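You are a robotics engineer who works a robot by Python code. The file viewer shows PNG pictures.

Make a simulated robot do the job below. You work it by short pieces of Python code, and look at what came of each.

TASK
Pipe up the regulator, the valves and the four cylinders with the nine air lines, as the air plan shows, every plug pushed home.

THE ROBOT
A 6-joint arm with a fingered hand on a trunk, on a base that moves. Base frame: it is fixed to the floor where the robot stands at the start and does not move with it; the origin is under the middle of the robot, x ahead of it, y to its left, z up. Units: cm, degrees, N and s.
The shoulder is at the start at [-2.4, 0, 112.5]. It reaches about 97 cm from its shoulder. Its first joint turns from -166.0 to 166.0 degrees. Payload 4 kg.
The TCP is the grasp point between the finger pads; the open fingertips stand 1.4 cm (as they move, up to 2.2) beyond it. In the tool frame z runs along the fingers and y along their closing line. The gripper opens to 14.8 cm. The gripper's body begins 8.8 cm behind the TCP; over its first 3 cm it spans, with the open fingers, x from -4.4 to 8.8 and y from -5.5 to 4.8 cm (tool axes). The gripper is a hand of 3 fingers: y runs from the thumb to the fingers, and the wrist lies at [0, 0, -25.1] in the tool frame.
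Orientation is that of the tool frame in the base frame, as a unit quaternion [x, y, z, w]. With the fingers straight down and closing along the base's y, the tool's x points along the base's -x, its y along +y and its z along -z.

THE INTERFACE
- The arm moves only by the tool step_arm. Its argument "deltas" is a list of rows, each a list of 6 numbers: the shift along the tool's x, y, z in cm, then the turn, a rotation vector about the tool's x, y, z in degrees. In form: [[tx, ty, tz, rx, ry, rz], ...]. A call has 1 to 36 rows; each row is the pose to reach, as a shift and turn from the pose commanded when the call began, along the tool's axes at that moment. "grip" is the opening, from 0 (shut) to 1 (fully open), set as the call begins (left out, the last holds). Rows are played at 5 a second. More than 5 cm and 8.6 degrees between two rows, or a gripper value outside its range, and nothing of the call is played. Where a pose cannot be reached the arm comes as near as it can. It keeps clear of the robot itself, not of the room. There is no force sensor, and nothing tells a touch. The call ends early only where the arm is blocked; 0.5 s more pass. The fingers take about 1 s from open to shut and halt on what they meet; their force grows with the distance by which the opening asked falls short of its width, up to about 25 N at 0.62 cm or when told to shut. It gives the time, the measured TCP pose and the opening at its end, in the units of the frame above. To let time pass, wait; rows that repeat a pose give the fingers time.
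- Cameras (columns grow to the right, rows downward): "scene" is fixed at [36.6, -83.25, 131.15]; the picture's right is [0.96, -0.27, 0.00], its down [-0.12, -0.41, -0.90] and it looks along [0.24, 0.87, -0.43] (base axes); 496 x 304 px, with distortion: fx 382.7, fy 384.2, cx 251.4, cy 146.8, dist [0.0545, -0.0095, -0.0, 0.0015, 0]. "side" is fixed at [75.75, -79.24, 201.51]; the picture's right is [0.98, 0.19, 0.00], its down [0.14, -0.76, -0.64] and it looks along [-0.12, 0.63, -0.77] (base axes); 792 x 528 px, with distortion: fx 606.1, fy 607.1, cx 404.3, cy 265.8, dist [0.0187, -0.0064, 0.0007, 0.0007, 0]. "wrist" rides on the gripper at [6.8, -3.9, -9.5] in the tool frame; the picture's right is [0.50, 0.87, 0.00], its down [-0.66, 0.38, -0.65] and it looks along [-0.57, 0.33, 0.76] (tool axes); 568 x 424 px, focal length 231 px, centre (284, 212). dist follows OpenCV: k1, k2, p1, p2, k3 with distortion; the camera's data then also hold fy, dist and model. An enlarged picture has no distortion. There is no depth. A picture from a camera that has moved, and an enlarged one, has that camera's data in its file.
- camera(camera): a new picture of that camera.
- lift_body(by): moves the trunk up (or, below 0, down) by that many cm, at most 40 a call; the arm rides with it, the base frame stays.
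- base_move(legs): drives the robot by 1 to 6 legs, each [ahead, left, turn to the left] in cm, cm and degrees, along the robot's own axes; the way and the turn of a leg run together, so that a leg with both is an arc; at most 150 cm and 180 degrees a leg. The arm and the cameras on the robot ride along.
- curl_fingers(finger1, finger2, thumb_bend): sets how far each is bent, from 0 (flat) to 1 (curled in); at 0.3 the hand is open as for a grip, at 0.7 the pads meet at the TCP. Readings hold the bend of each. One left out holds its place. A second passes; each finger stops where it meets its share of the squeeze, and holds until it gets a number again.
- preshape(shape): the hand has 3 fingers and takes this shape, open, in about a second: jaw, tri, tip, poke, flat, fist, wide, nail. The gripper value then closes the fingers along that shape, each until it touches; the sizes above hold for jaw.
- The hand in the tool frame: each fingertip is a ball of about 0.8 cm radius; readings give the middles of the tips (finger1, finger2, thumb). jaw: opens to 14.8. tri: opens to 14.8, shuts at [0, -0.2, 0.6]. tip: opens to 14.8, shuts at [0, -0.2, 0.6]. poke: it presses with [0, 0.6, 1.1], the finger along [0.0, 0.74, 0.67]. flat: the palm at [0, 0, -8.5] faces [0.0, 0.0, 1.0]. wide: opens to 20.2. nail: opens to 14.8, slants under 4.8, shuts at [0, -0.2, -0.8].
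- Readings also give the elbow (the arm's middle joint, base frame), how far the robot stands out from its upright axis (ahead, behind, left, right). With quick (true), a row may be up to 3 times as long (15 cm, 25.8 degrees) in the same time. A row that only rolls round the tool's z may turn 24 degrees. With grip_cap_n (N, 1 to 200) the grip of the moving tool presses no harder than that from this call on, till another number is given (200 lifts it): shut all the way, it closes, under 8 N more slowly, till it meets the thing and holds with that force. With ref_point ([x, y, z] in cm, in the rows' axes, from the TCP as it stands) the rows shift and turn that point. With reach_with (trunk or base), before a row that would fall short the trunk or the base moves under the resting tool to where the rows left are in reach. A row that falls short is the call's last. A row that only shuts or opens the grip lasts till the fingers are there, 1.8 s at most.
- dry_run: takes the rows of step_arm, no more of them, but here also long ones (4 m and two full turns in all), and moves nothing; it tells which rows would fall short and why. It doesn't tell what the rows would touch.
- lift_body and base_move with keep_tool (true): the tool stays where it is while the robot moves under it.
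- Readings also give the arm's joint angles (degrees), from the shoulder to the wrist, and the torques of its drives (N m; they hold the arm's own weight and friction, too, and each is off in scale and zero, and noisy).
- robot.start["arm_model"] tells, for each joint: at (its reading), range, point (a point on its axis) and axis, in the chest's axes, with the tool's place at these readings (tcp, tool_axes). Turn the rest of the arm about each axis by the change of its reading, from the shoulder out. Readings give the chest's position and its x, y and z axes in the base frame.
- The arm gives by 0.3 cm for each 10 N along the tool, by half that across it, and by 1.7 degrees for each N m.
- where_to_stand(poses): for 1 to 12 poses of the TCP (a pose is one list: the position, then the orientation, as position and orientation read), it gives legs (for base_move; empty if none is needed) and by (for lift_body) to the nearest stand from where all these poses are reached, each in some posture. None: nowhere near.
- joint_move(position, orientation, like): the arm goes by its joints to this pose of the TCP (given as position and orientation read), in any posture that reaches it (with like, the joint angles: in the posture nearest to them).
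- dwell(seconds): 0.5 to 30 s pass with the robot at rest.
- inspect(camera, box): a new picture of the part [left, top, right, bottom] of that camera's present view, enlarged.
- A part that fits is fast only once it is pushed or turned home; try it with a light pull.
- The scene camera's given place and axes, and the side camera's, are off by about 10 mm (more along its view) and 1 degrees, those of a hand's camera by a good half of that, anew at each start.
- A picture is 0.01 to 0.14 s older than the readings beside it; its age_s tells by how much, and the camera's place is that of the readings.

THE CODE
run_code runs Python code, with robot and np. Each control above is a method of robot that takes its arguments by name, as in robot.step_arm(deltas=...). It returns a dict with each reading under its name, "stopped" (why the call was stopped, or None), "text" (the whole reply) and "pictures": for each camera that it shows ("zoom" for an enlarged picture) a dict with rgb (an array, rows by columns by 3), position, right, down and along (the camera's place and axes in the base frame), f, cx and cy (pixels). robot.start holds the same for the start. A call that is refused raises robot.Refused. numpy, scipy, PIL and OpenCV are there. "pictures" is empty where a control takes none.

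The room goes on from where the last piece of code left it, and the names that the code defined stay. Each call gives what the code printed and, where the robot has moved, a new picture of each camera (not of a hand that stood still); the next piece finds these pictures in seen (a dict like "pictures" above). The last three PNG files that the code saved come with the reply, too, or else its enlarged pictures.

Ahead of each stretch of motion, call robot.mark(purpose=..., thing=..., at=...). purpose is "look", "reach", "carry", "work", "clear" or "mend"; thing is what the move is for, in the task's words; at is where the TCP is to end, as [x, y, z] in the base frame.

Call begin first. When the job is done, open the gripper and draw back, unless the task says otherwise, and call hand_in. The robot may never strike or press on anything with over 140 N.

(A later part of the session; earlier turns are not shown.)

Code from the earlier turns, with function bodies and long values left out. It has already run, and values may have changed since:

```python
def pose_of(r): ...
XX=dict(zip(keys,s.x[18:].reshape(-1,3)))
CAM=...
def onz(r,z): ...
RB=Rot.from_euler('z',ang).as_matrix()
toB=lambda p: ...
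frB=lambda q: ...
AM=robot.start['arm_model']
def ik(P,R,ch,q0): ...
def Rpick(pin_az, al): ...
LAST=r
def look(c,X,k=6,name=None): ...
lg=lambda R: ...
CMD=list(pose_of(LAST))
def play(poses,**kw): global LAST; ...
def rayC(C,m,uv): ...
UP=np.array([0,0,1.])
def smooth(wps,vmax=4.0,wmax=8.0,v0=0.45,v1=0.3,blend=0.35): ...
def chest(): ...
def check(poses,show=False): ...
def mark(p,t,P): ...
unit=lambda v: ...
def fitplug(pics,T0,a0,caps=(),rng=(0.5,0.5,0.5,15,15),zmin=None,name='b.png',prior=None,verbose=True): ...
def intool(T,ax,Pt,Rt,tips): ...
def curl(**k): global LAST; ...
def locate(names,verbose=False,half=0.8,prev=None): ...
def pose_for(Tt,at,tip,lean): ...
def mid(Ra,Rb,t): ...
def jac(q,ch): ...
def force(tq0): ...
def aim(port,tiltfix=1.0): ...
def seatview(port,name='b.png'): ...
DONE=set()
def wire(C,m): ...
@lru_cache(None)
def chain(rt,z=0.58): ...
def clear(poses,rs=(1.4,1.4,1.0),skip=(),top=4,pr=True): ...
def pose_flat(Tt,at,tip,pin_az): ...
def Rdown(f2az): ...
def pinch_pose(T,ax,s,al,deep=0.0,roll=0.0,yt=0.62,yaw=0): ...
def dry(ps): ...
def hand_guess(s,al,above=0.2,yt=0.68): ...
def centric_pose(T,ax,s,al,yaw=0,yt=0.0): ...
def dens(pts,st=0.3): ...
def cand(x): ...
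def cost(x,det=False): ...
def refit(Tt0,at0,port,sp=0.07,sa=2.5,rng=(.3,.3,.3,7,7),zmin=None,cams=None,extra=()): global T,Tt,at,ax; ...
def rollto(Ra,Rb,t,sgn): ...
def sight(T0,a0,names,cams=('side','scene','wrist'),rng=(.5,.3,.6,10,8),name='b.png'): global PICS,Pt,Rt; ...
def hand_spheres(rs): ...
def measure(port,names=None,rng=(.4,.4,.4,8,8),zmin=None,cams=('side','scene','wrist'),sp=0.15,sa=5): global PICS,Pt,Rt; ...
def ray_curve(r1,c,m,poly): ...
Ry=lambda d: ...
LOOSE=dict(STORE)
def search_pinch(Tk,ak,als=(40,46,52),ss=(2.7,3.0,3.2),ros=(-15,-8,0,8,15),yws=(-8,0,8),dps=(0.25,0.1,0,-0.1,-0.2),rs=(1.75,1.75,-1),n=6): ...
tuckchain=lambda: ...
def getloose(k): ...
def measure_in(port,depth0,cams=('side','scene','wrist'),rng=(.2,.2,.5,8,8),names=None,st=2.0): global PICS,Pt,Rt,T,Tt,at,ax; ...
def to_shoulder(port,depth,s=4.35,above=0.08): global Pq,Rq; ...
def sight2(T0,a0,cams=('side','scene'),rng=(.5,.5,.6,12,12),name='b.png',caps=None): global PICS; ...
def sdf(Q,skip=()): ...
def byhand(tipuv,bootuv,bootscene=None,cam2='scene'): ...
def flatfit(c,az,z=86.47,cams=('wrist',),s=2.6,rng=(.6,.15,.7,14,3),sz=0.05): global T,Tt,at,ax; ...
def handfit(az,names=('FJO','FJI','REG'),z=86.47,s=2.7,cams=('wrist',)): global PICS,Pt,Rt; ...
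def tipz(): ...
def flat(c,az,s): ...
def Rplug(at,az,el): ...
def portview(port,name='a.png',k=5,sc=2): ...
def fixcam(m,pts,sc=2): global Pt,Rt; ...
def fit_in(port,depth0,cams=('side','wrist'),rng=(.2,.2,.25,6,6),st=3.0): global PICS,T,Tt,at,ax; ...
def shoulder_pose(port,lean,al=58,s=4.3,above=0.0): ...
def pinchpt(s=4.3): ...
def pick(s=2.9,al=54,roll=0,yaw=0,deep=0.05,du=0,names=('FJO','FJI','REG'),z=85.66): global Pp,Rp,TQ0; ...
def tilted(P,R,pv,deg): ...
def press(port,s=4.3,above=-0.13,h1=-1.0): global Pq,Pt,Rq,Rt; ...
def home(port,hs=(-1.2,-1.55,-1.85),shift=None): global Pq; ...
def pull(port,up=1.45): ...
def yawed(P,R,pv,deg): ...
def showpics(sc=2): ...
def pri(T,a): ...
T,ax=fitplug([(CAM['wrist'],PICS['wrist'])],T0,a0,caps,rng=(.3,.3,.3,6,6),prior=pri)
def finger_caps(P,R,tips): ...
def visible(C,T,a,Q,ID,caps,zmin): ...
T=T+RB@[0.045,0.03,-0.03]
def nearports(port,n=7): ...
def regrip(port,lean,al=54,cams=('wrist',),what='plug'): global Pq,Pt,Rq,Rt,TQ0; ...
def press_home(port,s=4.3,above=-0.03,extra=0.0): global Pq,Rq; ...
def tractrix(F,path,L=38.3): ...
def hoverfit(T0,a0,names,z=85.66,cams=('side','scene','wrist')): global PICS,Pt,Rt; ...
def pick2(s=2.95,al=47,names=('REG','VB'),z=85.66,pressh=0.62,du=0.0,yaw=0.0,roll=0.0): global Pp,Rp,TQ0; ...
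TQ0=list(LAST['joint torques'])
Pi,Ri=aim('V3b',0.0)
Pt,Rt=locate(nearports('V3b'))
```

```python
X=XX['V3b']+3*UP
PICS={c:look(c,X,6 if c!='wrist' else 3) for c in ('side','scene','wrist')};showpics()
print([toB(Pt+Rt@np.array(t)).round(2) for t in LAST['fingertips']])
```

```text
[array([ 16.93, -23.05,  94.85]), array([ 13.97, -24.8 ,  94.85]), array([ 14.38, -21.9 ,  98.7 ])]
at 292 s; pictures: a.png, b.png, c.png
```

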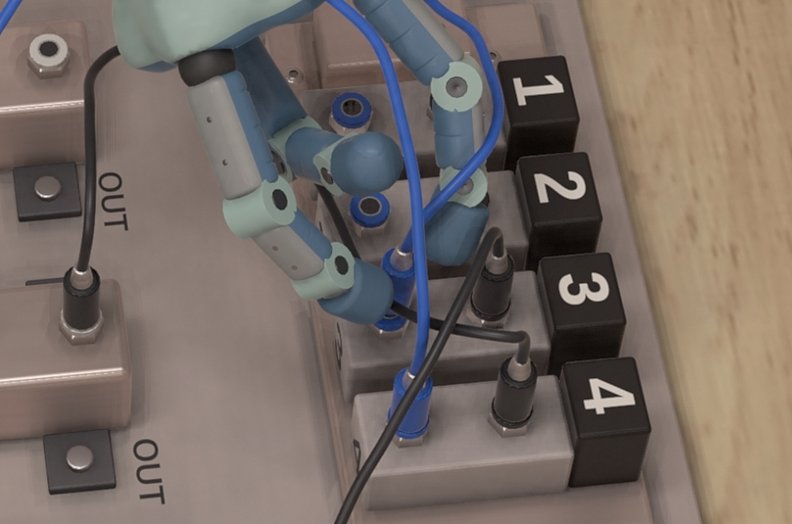

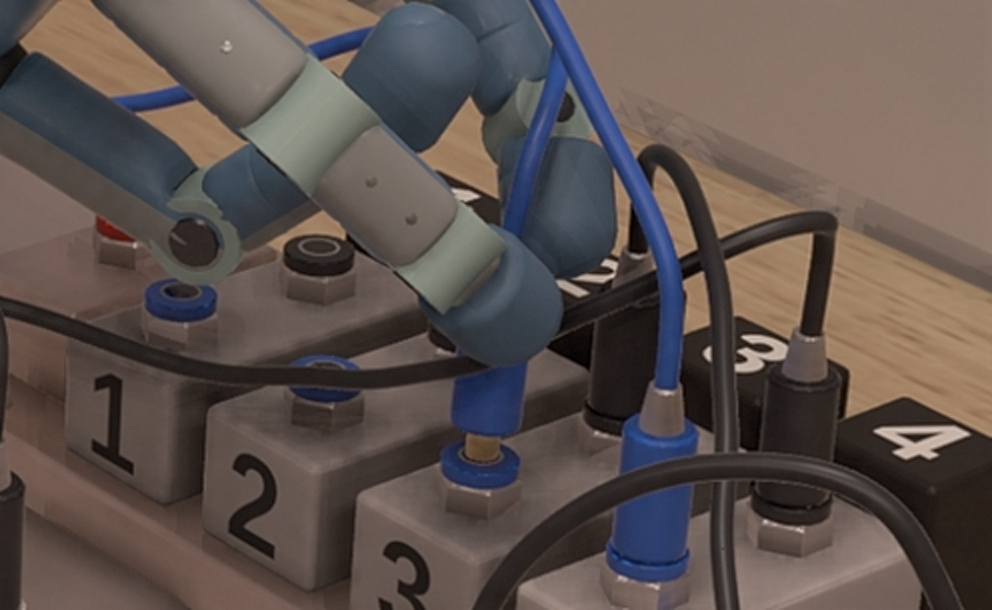

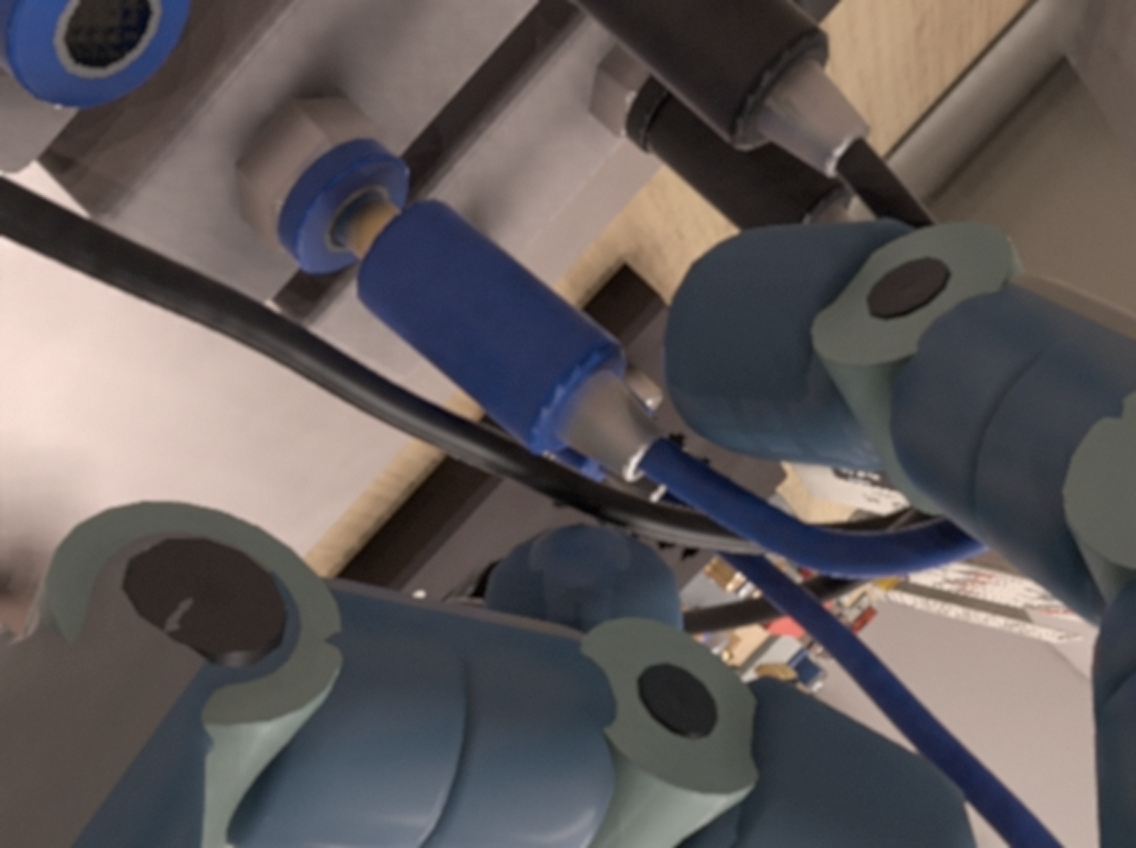

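```python
poly=np.array([(0,310),(100,340),(200,368),(300,380),(400,378),(470,366),(565,322),(620,295),(700,257),(760,233),(820,220)])/2
for uv in [(100,245),(200,295),(300,352),(400,410),(500,457),(600,500),(700,528),(770,538)]:
    p,e=ray_curve(rayC(CAM['wrist'],PICS['wrist'],np.array(uv)/2),'scene',PICS['scene'],poly);w=frB(p)-T;s=w@ax
    print(uv,p.round(2),round(e,1),'s %.2f dist %.2f'%(s,np.linalg.norm(w-s*ax)))
```

```text
(100, 245) [ 14.02 -20.01  91.4 ] 0.6 s 1.07 dist 3.62
(200, 295) [ 14.13 -20.87  91.75] 0.3 s 1.40 dist 2.79
(300, 352) [ 14.22 -21.87  92.2 ] 1.0 s 1.83 dist 1.90
(400, 410) [ 14.32 -23.01  92.75] 1.0 s 2.35 dist 1.17
(500, 457) [ 14.54 -24.15  93.4 ] 0.2 s 2.98 dist 1.25
(600, 500) [ 14.85 -25.17  94.2 ] 1.7 s 3.77 dist 1.99
(700, 528) [ 15.34 -25.95  95.05] 1.1 s 4.63 dist 2.69
(770, 538) [ 15.79 -26.6   95.6 ] 0.4 s 5.19 dist 3.35
at 292 s; pictures: none, as the robot has not moved
```

```python
press_home('V3b')
```

```text
t 295.1 stopped None TCP(B) [ 15.018 -22.594  94.45 ] err [-0.096 -0.054 -0.017] [-0.054  0.29  -0.238] gap 3.22
  tips [[1.66, 0.86, 0.58], [-1.78, 0.88, 0.63], [0.01, 2.63, -3.51]] q [0.4, 29.9, 0.0, 120.8, -102.5, 45.8, 153.2] tq [0.02, -17.66, -0.05, -5.61, -0.42, 0.63, 0.02]
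t 296.5 None bend [0.71, 0.71, 1.0] tips [[0.82, 0.23, 0.18], [-0.94, 0.26, 0.25], [0.04, 2.67, -3.75]] err [-0.02  -0.15   0.193] tq [-0.95, -15.71, -0.01, -3.96, -0.12, -0.34, 0.12]
t 298.1 stopped None TCP(B) [ 15.   -22.62  93.46] err [0.07  0.001 0.771] [-0.263 -0.147 -0.283] gap 2.87
  tips [[0.79, 0.69, 0.24], [-0.93, 0.73, 0.31], [0.12, 2.76, -3.54]] q [0.3, 31.7, 0.0, 120.8, -104.4, 46.7, 155.9] tq [-0.9, -8.62, -0.29, -0.36, 0.64, -2.76, 0.14]
F [ 0.955 -1.7   17.442]
at 298 s; pictures: scene, wrist, side, a.png
```

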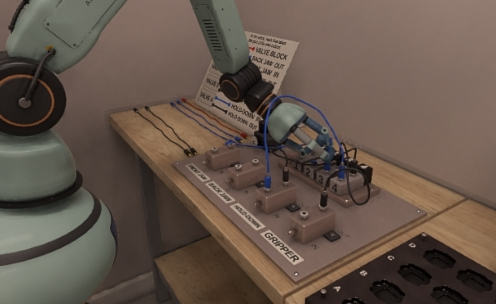

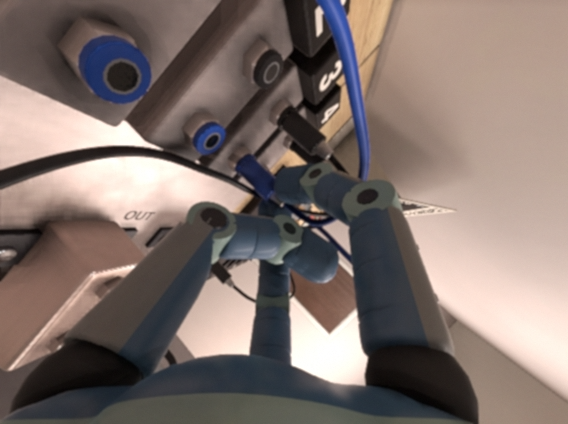

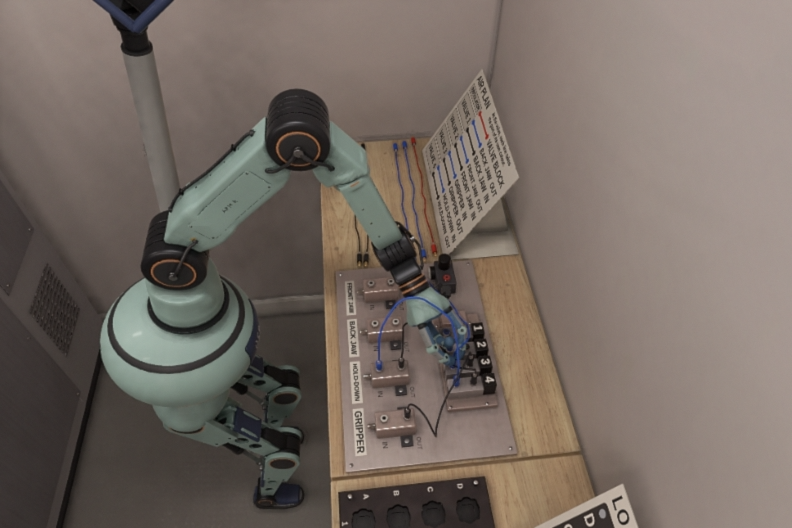

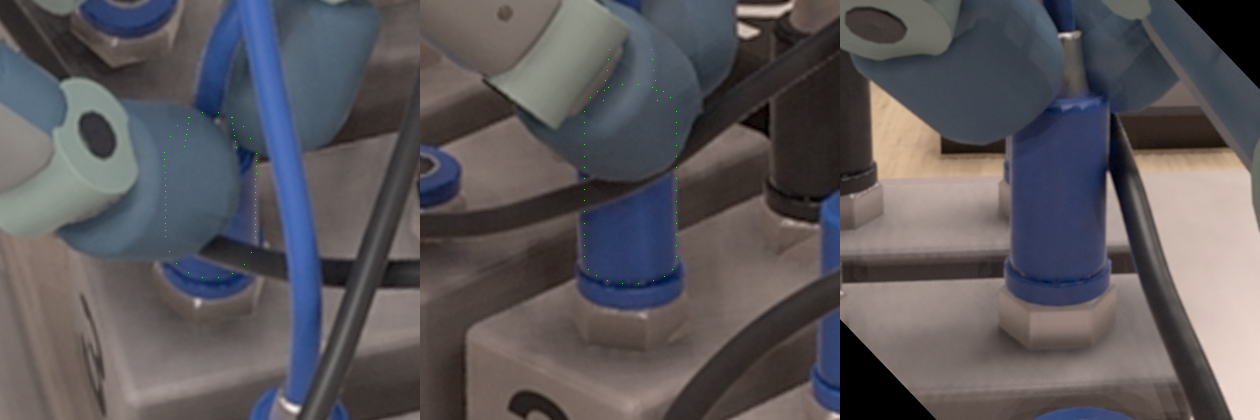

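```python
pull('V3b',1.45)
m=look('wrist',frB([10,-3,87]),1,'c.png')
```

```text
t 299.2 stopped None TCP(B) [ 15.152 -22.907  94.09 ] err [ 0.097 -0.07  -0.049] [ 0.03   0.455 -0.172] gap 3.17
  tips [[0.82, 0.04, 0.15], [-0.94, 0.08, 0.32], [0.12, 2.76, -3.54]] q [0.8, 30.3, 0.0, 120.9, -103.4, 45.8, 153.9] tq [-1.0, -18.61, -0.16, -4.76, -0.27, 0.66, 0.07]
F [ 2.707 -3.281 -2.188]
at 299 s; pictures: scene, wrist, side, b.png, c.png
```

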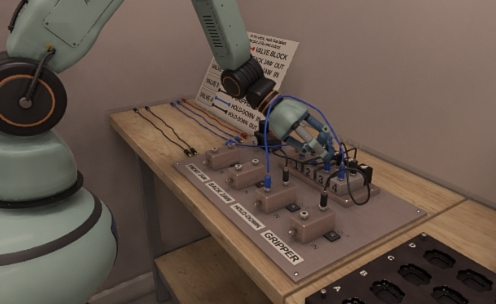

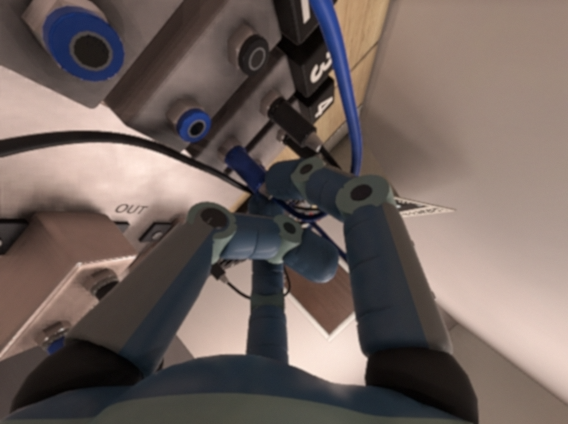

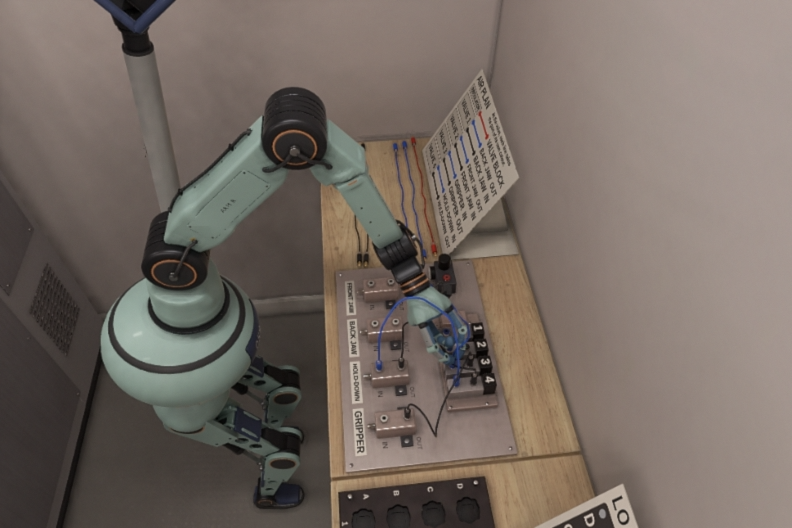

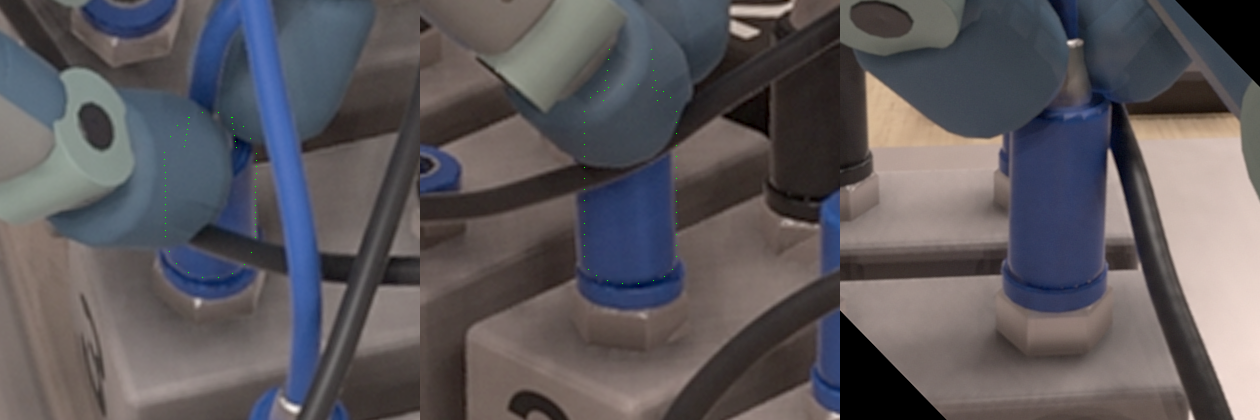

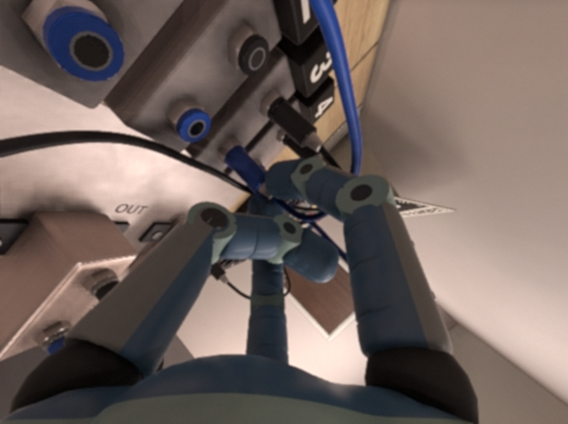

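```python
DONE.add('V3b')
X=frB([11,0,92])
PICS={c:look(c,X,3.5) for c in ('side','scene')};showpics()
```

```text
at 299 s; pictures: a.png, b.png
```

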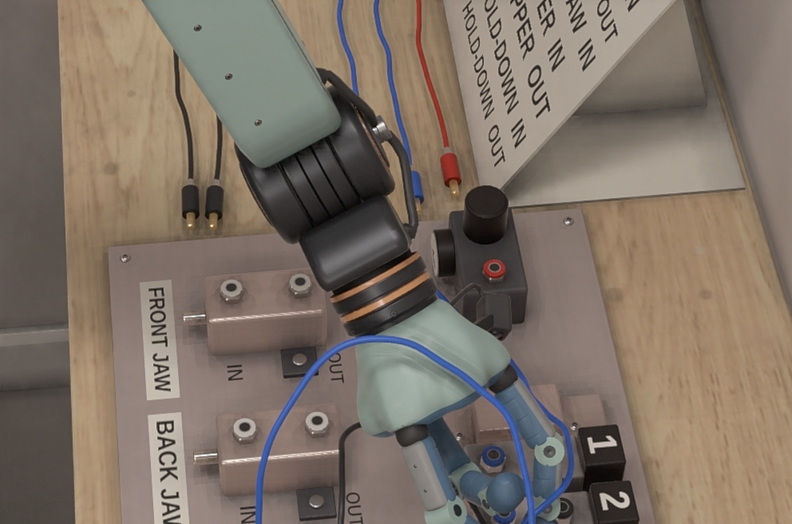

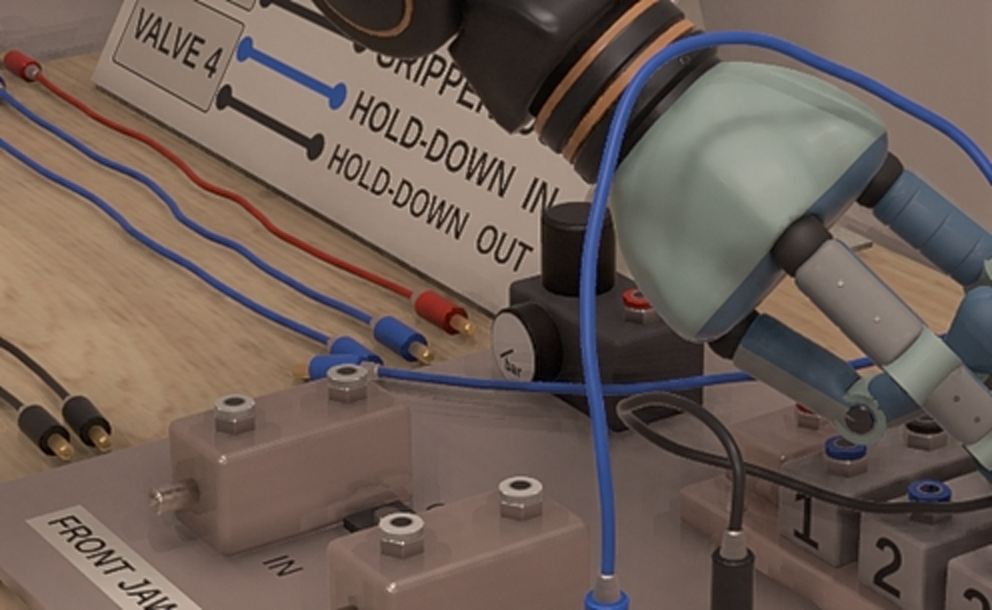

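```python
P0,R0=CMD[0].copy(),CMD[1].copy()
R1=Rpick(-60,55)
wps=[(P0-2.5*R0[:,2],R0),(P0-9*R0[:,2],R0),(frB([9.5,-11.5,104]),R1)]
ps=smooth(wps,vmax=3.5);print(check(ps));clear(ps,(1.9,1.9,-1),top=5)
mark('clear','first plug of the blue line',ps[-1][0])
curl(finger1=0.652,finger2=0.652);play(ps)
X=frB([11,0,92])
PICS={c:look(c,X,3.5) for c in ('side','scene')};showpics()
```

```text
rows 27 ik err 0.00 min [ -11.    8.    0.  118. -102.   42.  150.] max [ -1.  28.   0. 127. -54.  54. 291.] end [ -9.   8.   0. 122. -55.  42. 291.]
False
clear: f1m-lineb2 0.83 @14 | f2dT-plugV3b 0.86 @0 | f2dT-linek1 1.06 @0 | f1dT-linek4 2.02 @0 | f1dT-plugV3k 2.10 @0
t 300.3 None bend [0.65, 0.65, 0.98] tips [[1.55, 0.86, 0.62], [-1.41, 0.87, 0.64], [-0.02, 2.75, -3.49]] err [-0.045  0.047  0.001] tq [0.1, -17.6, 0.34, -5.42, -0.37, 0.65, 0.1]
t 302.2 stopped None TCP(B) [ 11.282 -15.563 100.58 ] err [ 1.782 -4.063 -3.42 ] [-50.161  87.635 103.116] gap 3.18
  tips [[1.55, 0.86, 0.62], [-1.41, 0.87, 0.64], [-0.02, 2.75, -3.49]] q [-10.6, 20.3, 0.0, 122.3, -78.8, 53.4, 172.8] tq [0.11, -15.17, -0.46, -5.58, -0.46, 0.58, 0.09]
at 302 s; pictures: scene, wrist, side, a.png, b.png
```

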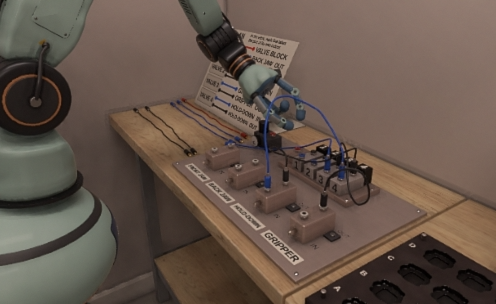

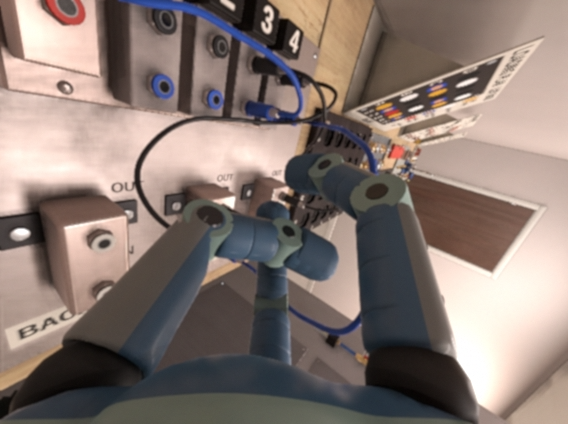

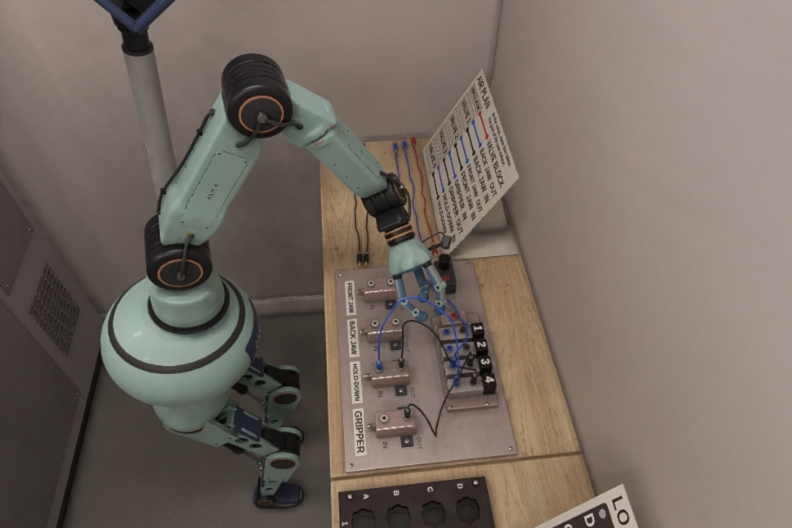

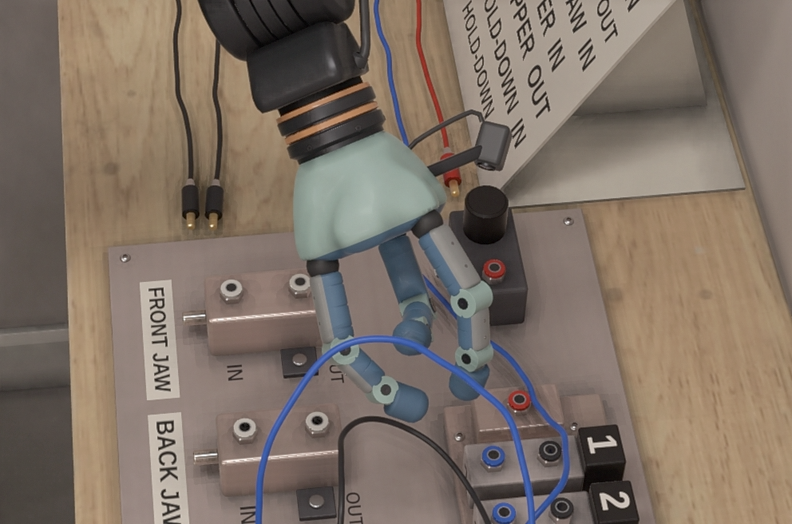

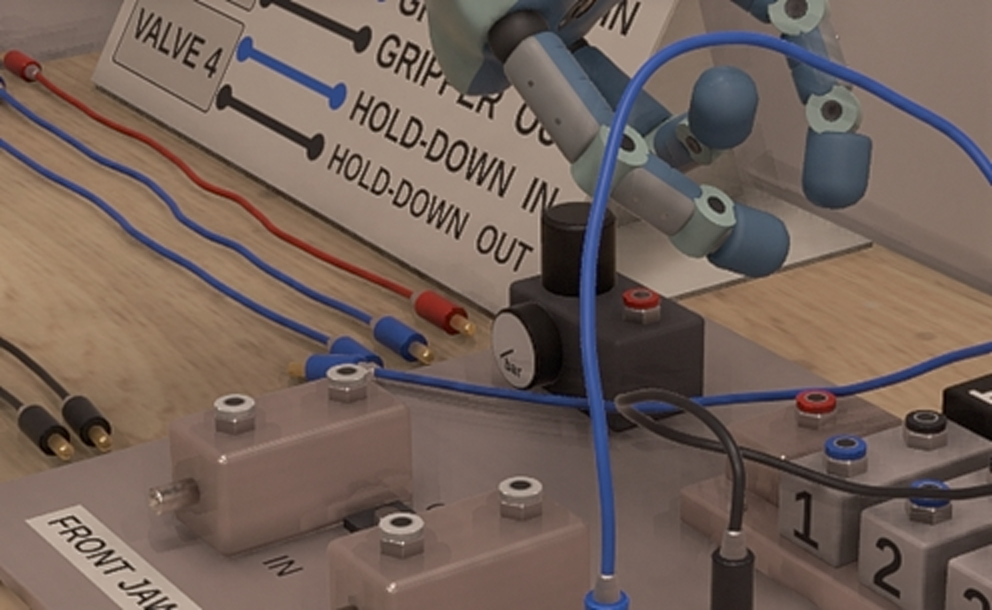

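```python
print(LAST['text']);print(AM['range'])
P,R=pose_of(LAST)
for i,(p,r) in enumerate(ps[:16]): print(i,np.linalg.norm(p-P).round(2),np.linalg.norm(lg(r.T@R)).round(1))
```

```text
time_s: 302.2
position: [67.75, -8.3, 100.58]
orientation: [0.895, 0.07, 0.254, 0.359]
finger_gap: 3.18
shape: fingers
bend: [0.65, 0.65, 0.99]
fingertips: [[1.55, 0.86, 0.62], [-1.41, 0.87, 0.64], [-0.02, 2.75, -3.49]]
joint angles: [-10.6, 20.3, 0.0, 122.3, -78.8, 53.4, 172.8]
joint torques: [0.11, -15.17, -0.46, -5.58, -0.46, 0.58, 0.09]
elbow: [37.08, -3.12, 143.93]
out of reach, approached as far as the arm can: row 8 (row 8: joint 6 at its end (1 is at the shoulder); short by 0.2 cm and 4.0 degrees)
joints allow a turn about the tool's z of: [0.0, -340.0]
trunk travel left (down, up): [-27.5, 4.2]
robot x, y, heading: [20.7, -11.18, 17.4]
stands out: [52.3, 27.8, 33.4, 26.0]
chest position: [15.64, -13.05, 113.01]
chest axes: [[0.947, 0.2927, -0.1323], [-0.2953, 0.9554, -0.0001], [0.1264, 0.0391, 0.9912]]
[[-164.0, 164.0], [-84.0, 118.0], [0.0, 0.0], [2.0, 147.0], [-164.0, 164.0], [-115.0, 115.0], [-172.0, 172.0]]
0 8.63 35.7
1 5.54 35.7
2 2.12 35.3
3 1.21 27.7
4 0.91 19.8
5 0.64 11.9
6 0.41 4.0
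7 0.35 3.9
8 0.52 11.8
9 0.78 19.7
10 1.07 27.7
11 1.37 35.6
12 1.67 43.5
13 1.97 51.4
14 2.28 59.3
15 2.59 67.2
at 302 s; pictures: none, as the robot has not moved
```

```python
for rz in (-3,-1,0,0.5,1,2,4.5):
    r=robot.dry_run(deltas=[[0,0,0,0,0,rz]]);print(rz,r['text'][:300])
X=frB([8.5,7,86.5])
PICS={c:look(c,X,6) for c in ('side','scene')};showpics()
```

```text
-3 every row is in reach
fingertips at the last pose, as now bent (base frame): [[69.2, -8.7, 101.3], [66.6, -9.8, 100.2], [65.8, -8.1, 104.6]]
-1 every row is in reach
fingertips at the last pose, as now bent (base frame): [[69.2, -8.8, 101.3], [66.6, -9.8, 100.1], [65.7, -8.2, 104.5]]
0 every row is in reach
fingertips at the last pose, as now bent (base frame): [[69.2, -8.8, 101.3], [66.6, -9.7, 100.1], [65.7, -8.2, 104.5]]
0.5 every row is in reach
fingertips at the last pose, as now bent (base frame): [[69.2, -8.8, 101.3], [66.6, -9.7, 100.1], [65.7, -8.2, 104.5]]
1 every row is in reach
fingertips at the last pose, as now bent (base frame): [[69.1, -8.8, 101.3], [66.6, -9.7, 100.1], [65.7, -8.2, 104.5]]
2 every row is in reach
fingertips at the last pose, as now bent (base frame): [[69.1, -8.9, 101.3], [66.6, -9.7, 100.0], [65.6, -8.2, 104.5]]
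4.5 would fall short: row 1 (row 1: joint 6 at its end (1 is at the shoulder); short by 0.1 cm and 4.0 degrees; another posture of the arm reaches the last pose; with reach_with the robot looks for a place from which the rows are in reach)
fingertips at the last pose, as now bent (base frame): [[69.1, -
at 302 s; pictures: scene, wrist, side, a.png, b.png
```

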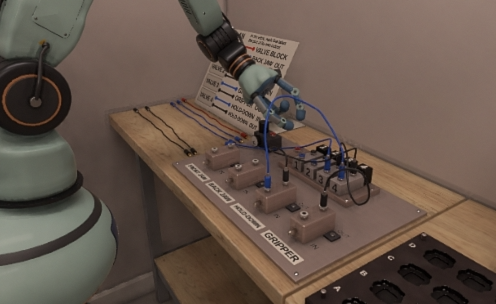

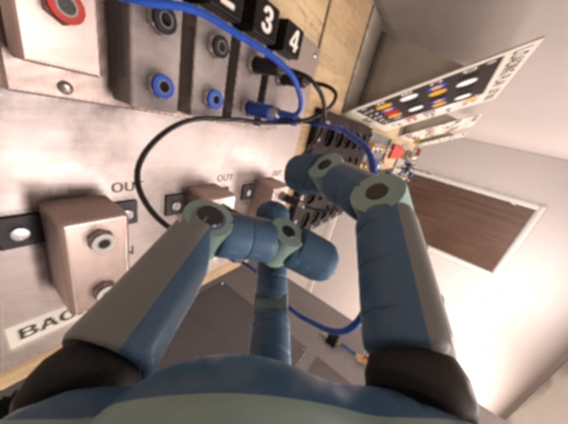

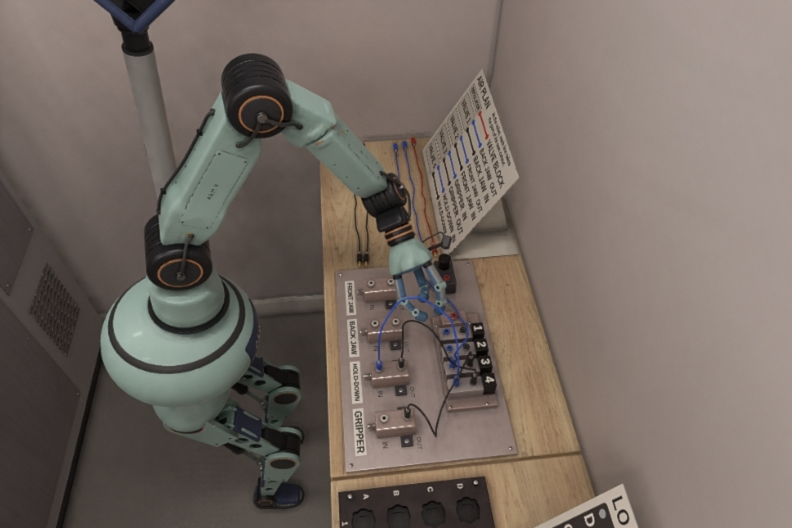

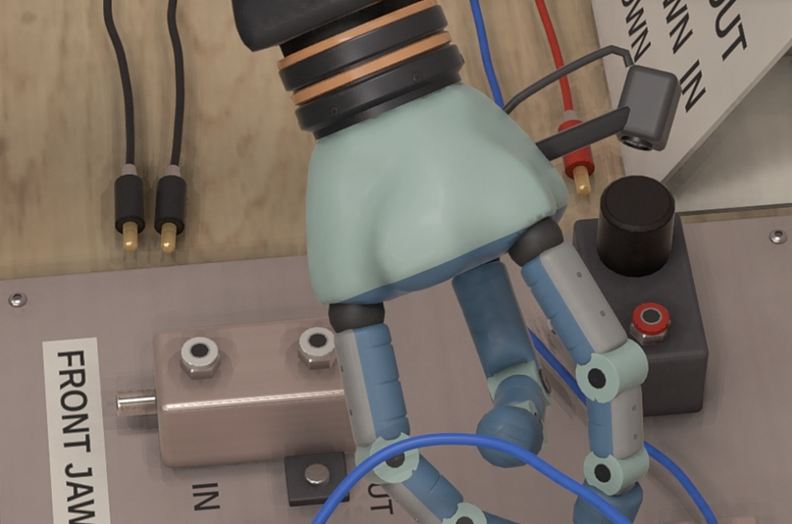

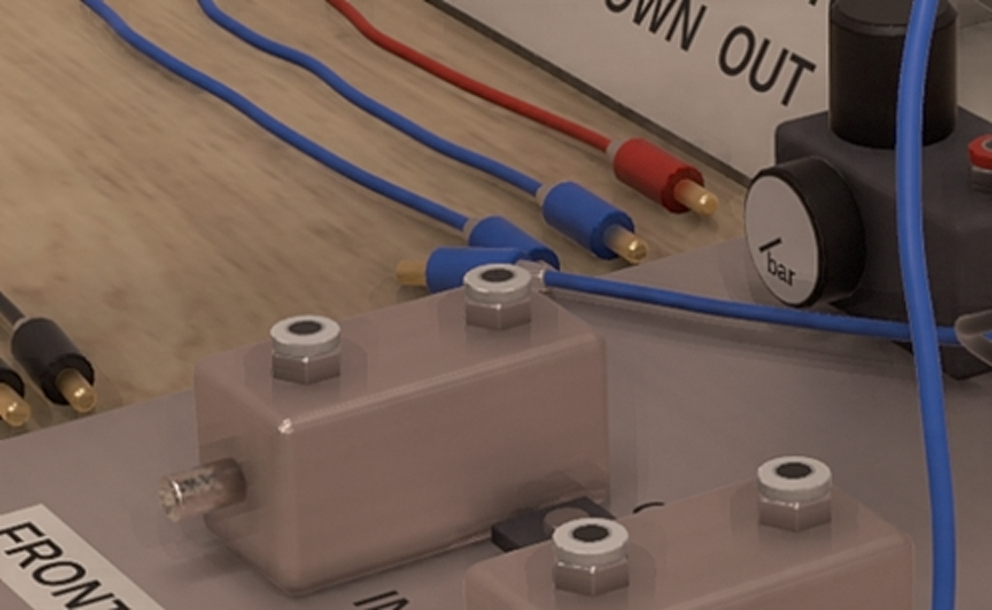

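```python
CMD[0],CMD[1]=[x.copy() for x in pose_of(LAST)]
_play0=play
def play(poses,**kw):
    q=np.array(LAST['joint angles'],float);ch=chest();rg=np.array(AM['range'])
    for p,r in poses:
        q,e=ik(p,r,ch,q);assert e<0.1 and (q>=rg[:,0]-1e-6).all() and (q<=rg[:,1]+1e-6).all(),('unreachable',q)
    r=_play0(poses,**kw)
    if 'out of reach' in r['text'] or r['stopped']: print('!!!',r['text'])
    return r
m=PICS['scene']
for z in (86.0,86.2,86.47,86.8):
    A=toB(onz(rayC(CAM['scene'],m,np.array([398,272])/2),z));B=toB(onz(rayC(CAM['scene'],m,np.array([545,276])/2),z));print(z,A,B,np.linalg.norm(B-A),np.degrees(np.arctan2(*(B-A)[1::-1])))
print(LOOSE)
```

```text
86.0 [ 8.132 10.905 86.   ] [10.881  8.705 86.   ] 3.5215926660992154 -38.67273734047771
86.2 [ 7.917 10.509 86.2  ] [10.654  8.319 86.2  ] 3.5056834954412164 -38.67273734047819
86.47 [ 7.628  9.975 86.47 ] [10.349  7.798 86.47 ] 3.4842061150529133 -38.6727373404781
86.8 [ 7.275  9.322 86.8  ] [ 9.975  7.161 86.8  ] 3.4579559834672025 -38.67273734047826
{'k2': (array([-2.347,  9.695, 85.633]), array([ 0.053,  0.999, -0.003])), 'k3': (array([-0.813,  9.413, 85.657]), array([0.119, 0.993, 0.009])), 'b3': (array([10.346,  8.913, 85.943]), array([ 0.002,  0.994, -0.11 ])), 'b4': (array([13.894,  9.291, 85.633]), array([-0.005,  1.   , -0.001])), 'red': (array([16.842, 10.724, 85.638]), array([-0.005,  1.   , -0.008]))}
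at 302 s; pictures: none, as the robot has not moved
```

```python
T0=frB([8.45,11.5,85.75]);a0=unit(frB([10.35,7.8,86.5])-T0)
Pg,Rg=pinch_pose(T0+0.4*UP,unit(a0*[1,1,0]),3.0,62)
wps=[(frB([10.8,-6,101]),mid(CMD[1],Rg,0.45)),(Pg+6*UP,Rg)]
ps=smooth(wps,vmax=3.5);print(check(ps));clear(ps,(1.9,1.9,-1),top=6);clear([(Pg,Rg)],(1.9,1.9,-1),top=6)
for al in (50,56,62,68,74):
    P_,R_=pinch_pose(T0+0.4*UP,unit(a0*[1,1,0]),3.0,al);print(al,ik(P_,R_,chest(),np.array([-20,20,0,100,-20,40,100.])));clear([(P_,R_)],(1.9,1.9,-1),top=4,skip=('board','table'))
```

```text
rows 13 ik err 0.00 min [-10.  12.   0. 100. -76.  37.  46.] max [ -4.  32.   0. 122.  31.  56. 168.] end [ -4.  32.   0. 100.  31.  56.  46.]
True
clear: f1m-knob 2.56 @10 | thdT-lineb2 2.87 @0 | f1d-reg 3.71 @11 | f2d-FJ 4.17 @11 | f1d-gauge 4.29 @10 | f2d-linek1 4.50 @0
clear: f2dT-board -0.68 @0 | f1dT-looseb3 -0.06 @0 | f1p-reg 0.01 @0 | f1dT-table 0.06 @0 | f1d-looseb4 0.37 @0 | f1p-knob 0.39 @0
50 (array([ 0.71 , 44.145,  0.   , 94.584, 40.278, 61.911, 33.749]), np.float64(3.1363275893639154e-06))
clear: f1p-reg -0.90 @0 | f1p-knob -0.84 @0 | f1dT-looseb3 -0.09 @0 | f1d-looseb4 0.16 @0
56 (array([-1.361, 41.353,  0.   , 97.286, 37.103, 56.235, 37.148]), np.float64(3.2724103985914145e-06))
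clear: f1p-reg -0.55 @0 | f1p-knob -0.30 @0 | f1dT-looseb3 -0.07 @0 | f1d-looseb4 0.26 @0
62 (array([-3.673, 38.872,  0.   , 99.764, 33.178, 50.711, 41.528]), np.float64(3.3767769171594866e-06))
clear: f1dT-looseb3 -0.06 @0 | f1p-reg 0.01 @0 | f1d-looseb4 0.37 @0 | f1p-knob 0.39 @0
68 (array([ -6.21 ,  36.744,   0.   , 101.999,  28.201,  45.464,  47.164]), np.float64(3.381186395824511e-06))
clear: f1dT-looseb3 -0.05 @0 | f1d-looseb4 0.48 @0 | f1p-reg 0.61 @0 | f1p-knob 1.20 @0
74 (array([ -8.95 ,  35.013,   0.   , 103.969,  21.812,  40.68 ,  54.393]), np.float64(3.222176472230551e-06))
clear: f1dT-looseb3 -0.04 @0 | f1d-looseb4 0.58 @0 | f1m-reg 1.12 @0 | f2m-FJ 1.66 @0
at 302 s; pictures: none, as the robot has not moved
```

```python
Pg,Rg=pinch_pose(T0+0.4*UP,unit(a0*[1,1,0]),3.0,70)
wps=[(frB([10.8,-6,101]),mid(CMD[1],Rg,0.45)),(Pg+4.5*UP,Rg)]
ps=smooth(wps,vmax=3.5);print(check(ps));clear(ps,(1.9,1.9,-1),top=6)
mark('reach','second plug of the blue line',Pg)
play(ps);Pt,Rt=locate(['FJO','FJI','REG','VB','BJO'])
X=T0+2*a0;PICS={c:look(c,X,6 if c!='wrist' else 2.5) for c in ('side','scene','wrist')};showpics()
```

```text
rows 12 ik err 0.00 min [-11.  13.   0. 103. -76.  37.  52.] max [ -7.  31.   0. 122.  24.  50. 168.] end [ -7.  31.   0. 103.  24.  48.  52.]
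True
clear: f1m-knob 2.17 @9 | f1d-reg 2.92 @10 | thdT-lineb2 2.94 @0 | f2d-FJ 3.34 @9 | f1d-gauge 3.40 @9 | f1dT-looseb3 3.55 @11
t 305.1 stopped None TCP(B) [ 9.56   9.289 91.26 ] err [-0.076  0.098 -0.091] [-0.006  0.085 -0.063] gap 3.18
  tips [[1.48, 0.86, 0.59], [-1.42, 0.91, 0.55], [0.05, 2.7, -3.41]] q [-7.2, 31.1, 0.0, 102.7, 24.3, 48.4, 52.5] tq [0.08, -19.64, -0.07, -6.39, 0.21, 0.06, 0.05]
seen ['FJI', 'REG', 'VB']
pnp 3 maxerr 0.23 bad []
true-cmd [ 0.027 -0.038 -0.079] [ 0.065  0.064 -0.027]
at 305 s; pictures: scene, wrist, side, a.png, b.png, c.png
```

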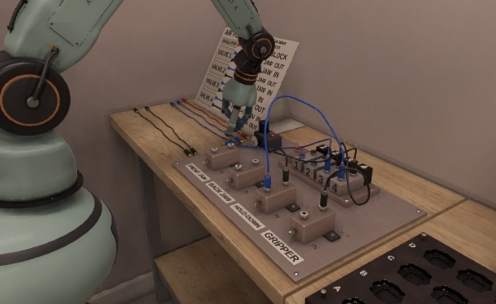

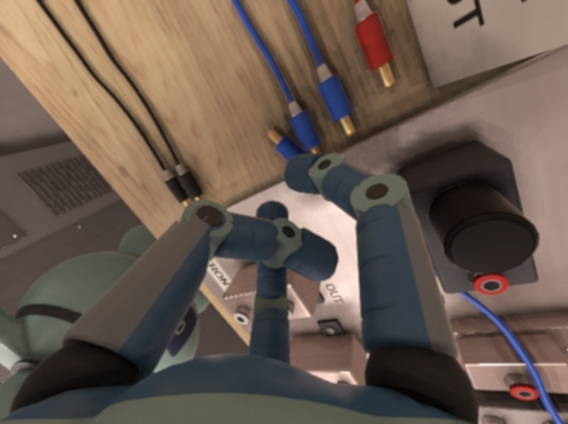

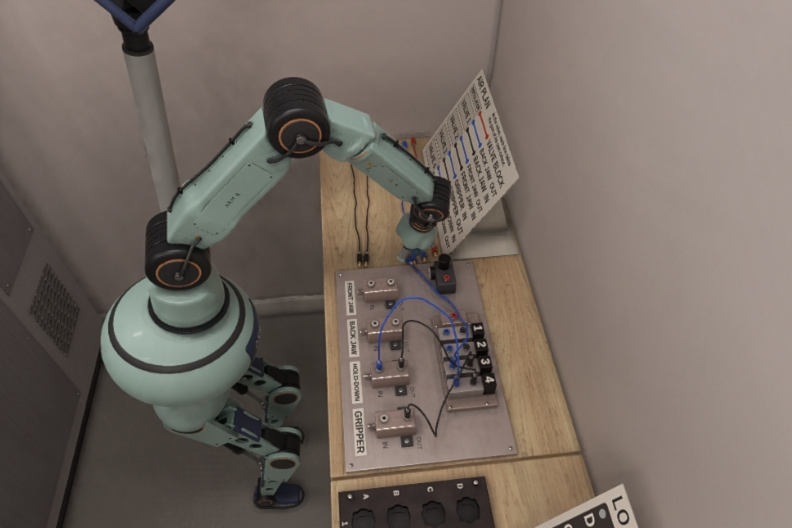

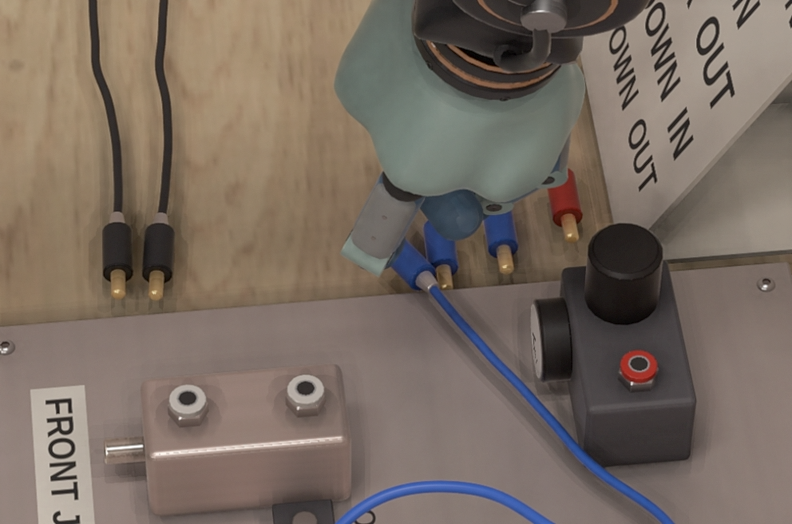

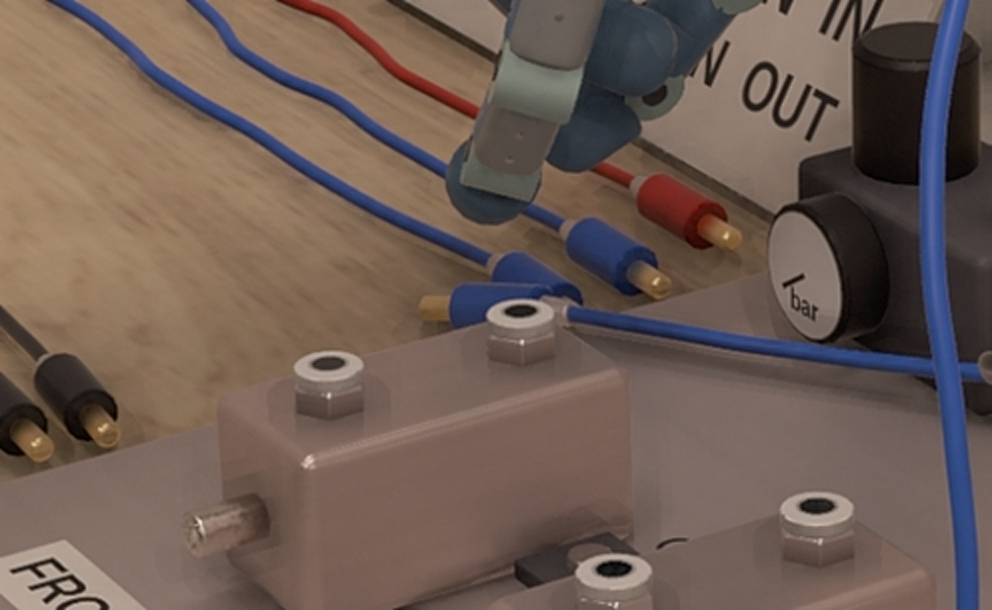

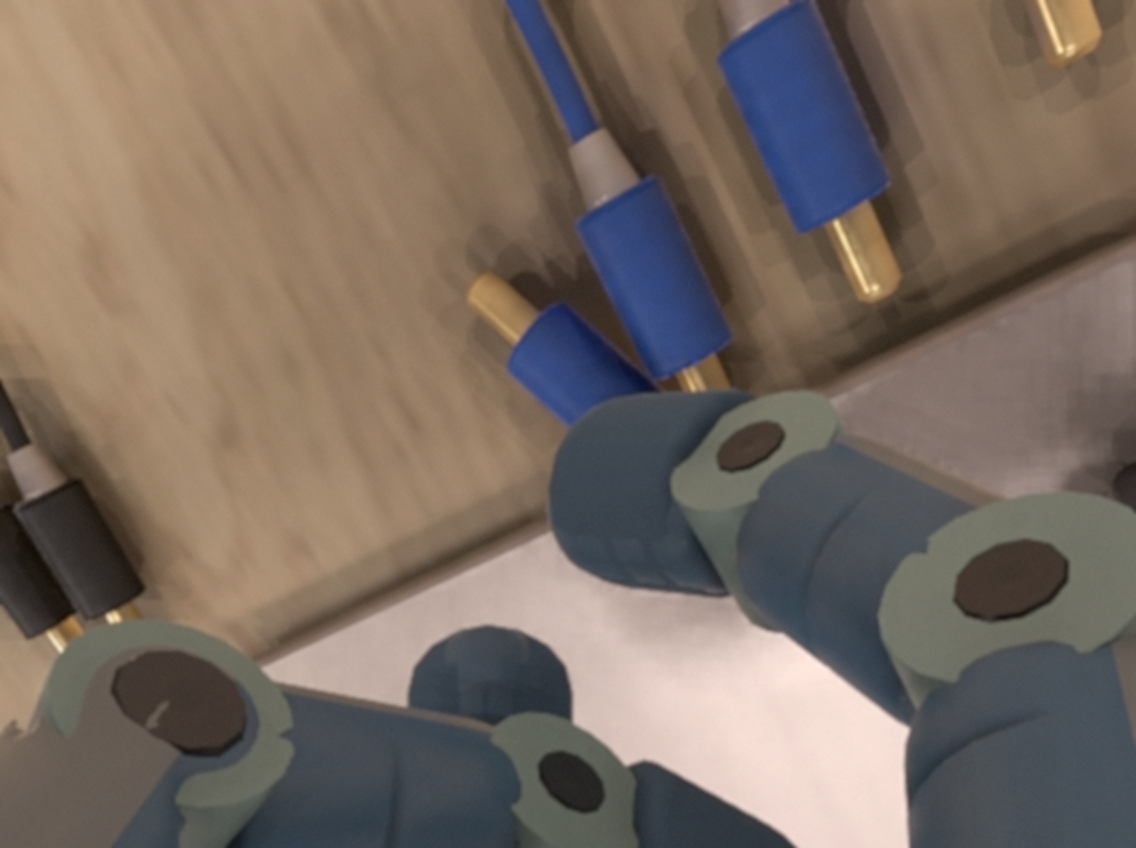

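```python
caps=[(A,B,r-0.05) for A,B,r in finger_caps(Pt,Rt,LAST['fingertips'])]
T,ax=fitplug([(CAM[c],PICS[c]) for c in PICS],frB([8.1,12.0,85.5]),unit(frB([10.1,8.2,86.2])-frB([8.1,12.0,85.5])),caps,rng=(.7,.5,.7,12,10),name='b.png')
Tb1,ab1=T.copy(),ax.copy();print(toB(T+4.4*ax))
t3,a3=getloose('b3');t3[2]=85.66;a3=unit(a3*[1,1,0])
T3,A3=fitplug([(CAM[c],PICS[c]) for c in ('side','wrist')],t3,a3,caps,rng=(.5,.15,.5,8,3),name='a.png');LOOSE['b3']=(toB(T3),A3@RB)
for v in (5,3,1,-1,-3):
  for az in (-60,-75,-90):
    o=[]
    for al in (50,56,62,68,74):
        best=None
        for u in (9,9.5,10,10.5,11):
            t,a=flat(frB([u,v,86.47]),az,3.0);P_,R_=pinch_pose(t,a,3.0,al)
            c=clear([(P_,R_)],(1.9,1.9,-1),top=1,skip=('board','table'),pr=False)[0]
            if best is None or c[1][0]>best[0]: best=(c[1][0],u,c[0])
        o.append('%d: %.1f u%.1f %s'%(al,*best))
    print(v,az,' | '.join(o))
```

```text
fit x [-0.65  -0.089  0.261  2.647  2.209] score [0.4, 0.28, 0.37] n [39, 76, 58] tip(B) [ 8.855 12.08  85.409] axis(B) [ 0.415 -0.888  0.199]
[10.681  8.173 86.283]
fit x [-0.499  0.04  -0.252  7.073  3.107] score [0.28, 0.21] n [55, 58] tip(B) [ 9.7    8.673 85.635] axis(B) [0.124 0.991 0.054]
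5 -60 50: -1.5 u10.0 gauge | 56: -1.4 u9.0 gauge | 62: -0.9 u9.0 gauge | 68: -0.7 u9.0 gauge | 74: -0.4 u9.0 gauge
5 -75 50: -1.0 u9.5 gauge | 56: -1.0 u9.5 gauge | 62: -0.9 u9.5 gauge | 68: -0.8 u9.5 gauge | 74: -0.8 u9.5 FJ
5 -90 50: -0.9 u10.5 gauge | 56: -0.9 u10.5 gauge | 62: -0.9 u10.5 gauge | 68: -0.8 u9.0 FJ | 74: -0.5 u9.0 FJ
3 -60 50: -0.7 u9.0 gauge | 56: -0.8 u9.0 gauge | 62: -0.7 u9.0 gauge | 68: -0.6 u9.0 gauge | 74: -0.4 u9.0 gauge
3 -75 50: -0.5 u9.5 FJ | 56: -0.5 u10.0 reg | 62: -0.5 u10.0 gauge | 68: -0.5 u10.0 gauge | 74: -0.5 u10.0 gauge
3 -90 50: -1.4 u11.0 lineb2 | 56: -0.6 u11.0 reg | 62: -0.6 u11.0 reg | 68: -0.5 u11.0 reg | 74: -0.4 u11.0 gauge
1 -60 50: -0.4 u9.0 reg | 56: -0.1 u9.0 reg | 62: 0.1 u9.0 FJ | 68: 0.0 u9.0 FJ | 74: 0.1 u9.5 reg
1 -75 50: -1.0 u10.5 reg | 56: -0.3 u9.5 FJ | 62: -0.4 u9.5 FJ | 68: -0.3 u10.0 reg | 74: -0.1 u10.0 FJ
1 -90 50: -3.2 u11.0 lineb2 | 56: -1.2 u11.0 lineb2 | 62: -0.3 u11.0 reg | 68: -0.4 u11.0 reg | 74: -0.3 u11.0 reg
-1 -60 50: -0.0 u9.0 reg | 56: -0.0 u9.0 reg | 62: 0.1 u9.0 reg | 68: 0.3 u9.0 reg | 74: 0.6 u9.0 reg
-1 -75 50: -2.2 u11.0 lineb2 | 56: -0.8 u11.0 lineb2 | 62: 0.4 u10.0 reg | 68: 0.6 u9.5 FJ | 74: 0.5 u9.5 FJ
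-1 -90 50: -4.9 u11.0 lineb2 | 56: -3.0 u11.0 lineb2 | 62: -0.5 u11.0 lineb2 | 68: 0.6 u11.0 reg | 74: 0.5 u11.0 reg
-3 -60 50: 0.4 u11.0 reg | 56: 0.6 u10.5 reg | 62: 0.8 u10.0 reg | 68: 0.9 u9.5 BJ | 74: 0.8 u9.0 BJ
-3 -75 50: -3.5 u11.0 lineb2 | 56: -2.2 u11.0 lineb2 | 62: -0.5 u11.0 lineb2 | 68: 1.2 u10.5 lineb2 | 74: 1.3 u10.5 reg
-3 -90 50: -4.5 u9.0 lineb2 | 56: -4.6 u11.0 lineb2 | 62: -2.2 u11.0 lineb2 | 68: 0.3 u11.0 lineb2 | 74: 1.5 u11.0 FJfoot
at 305 s; pictures: b.png, a.png
```

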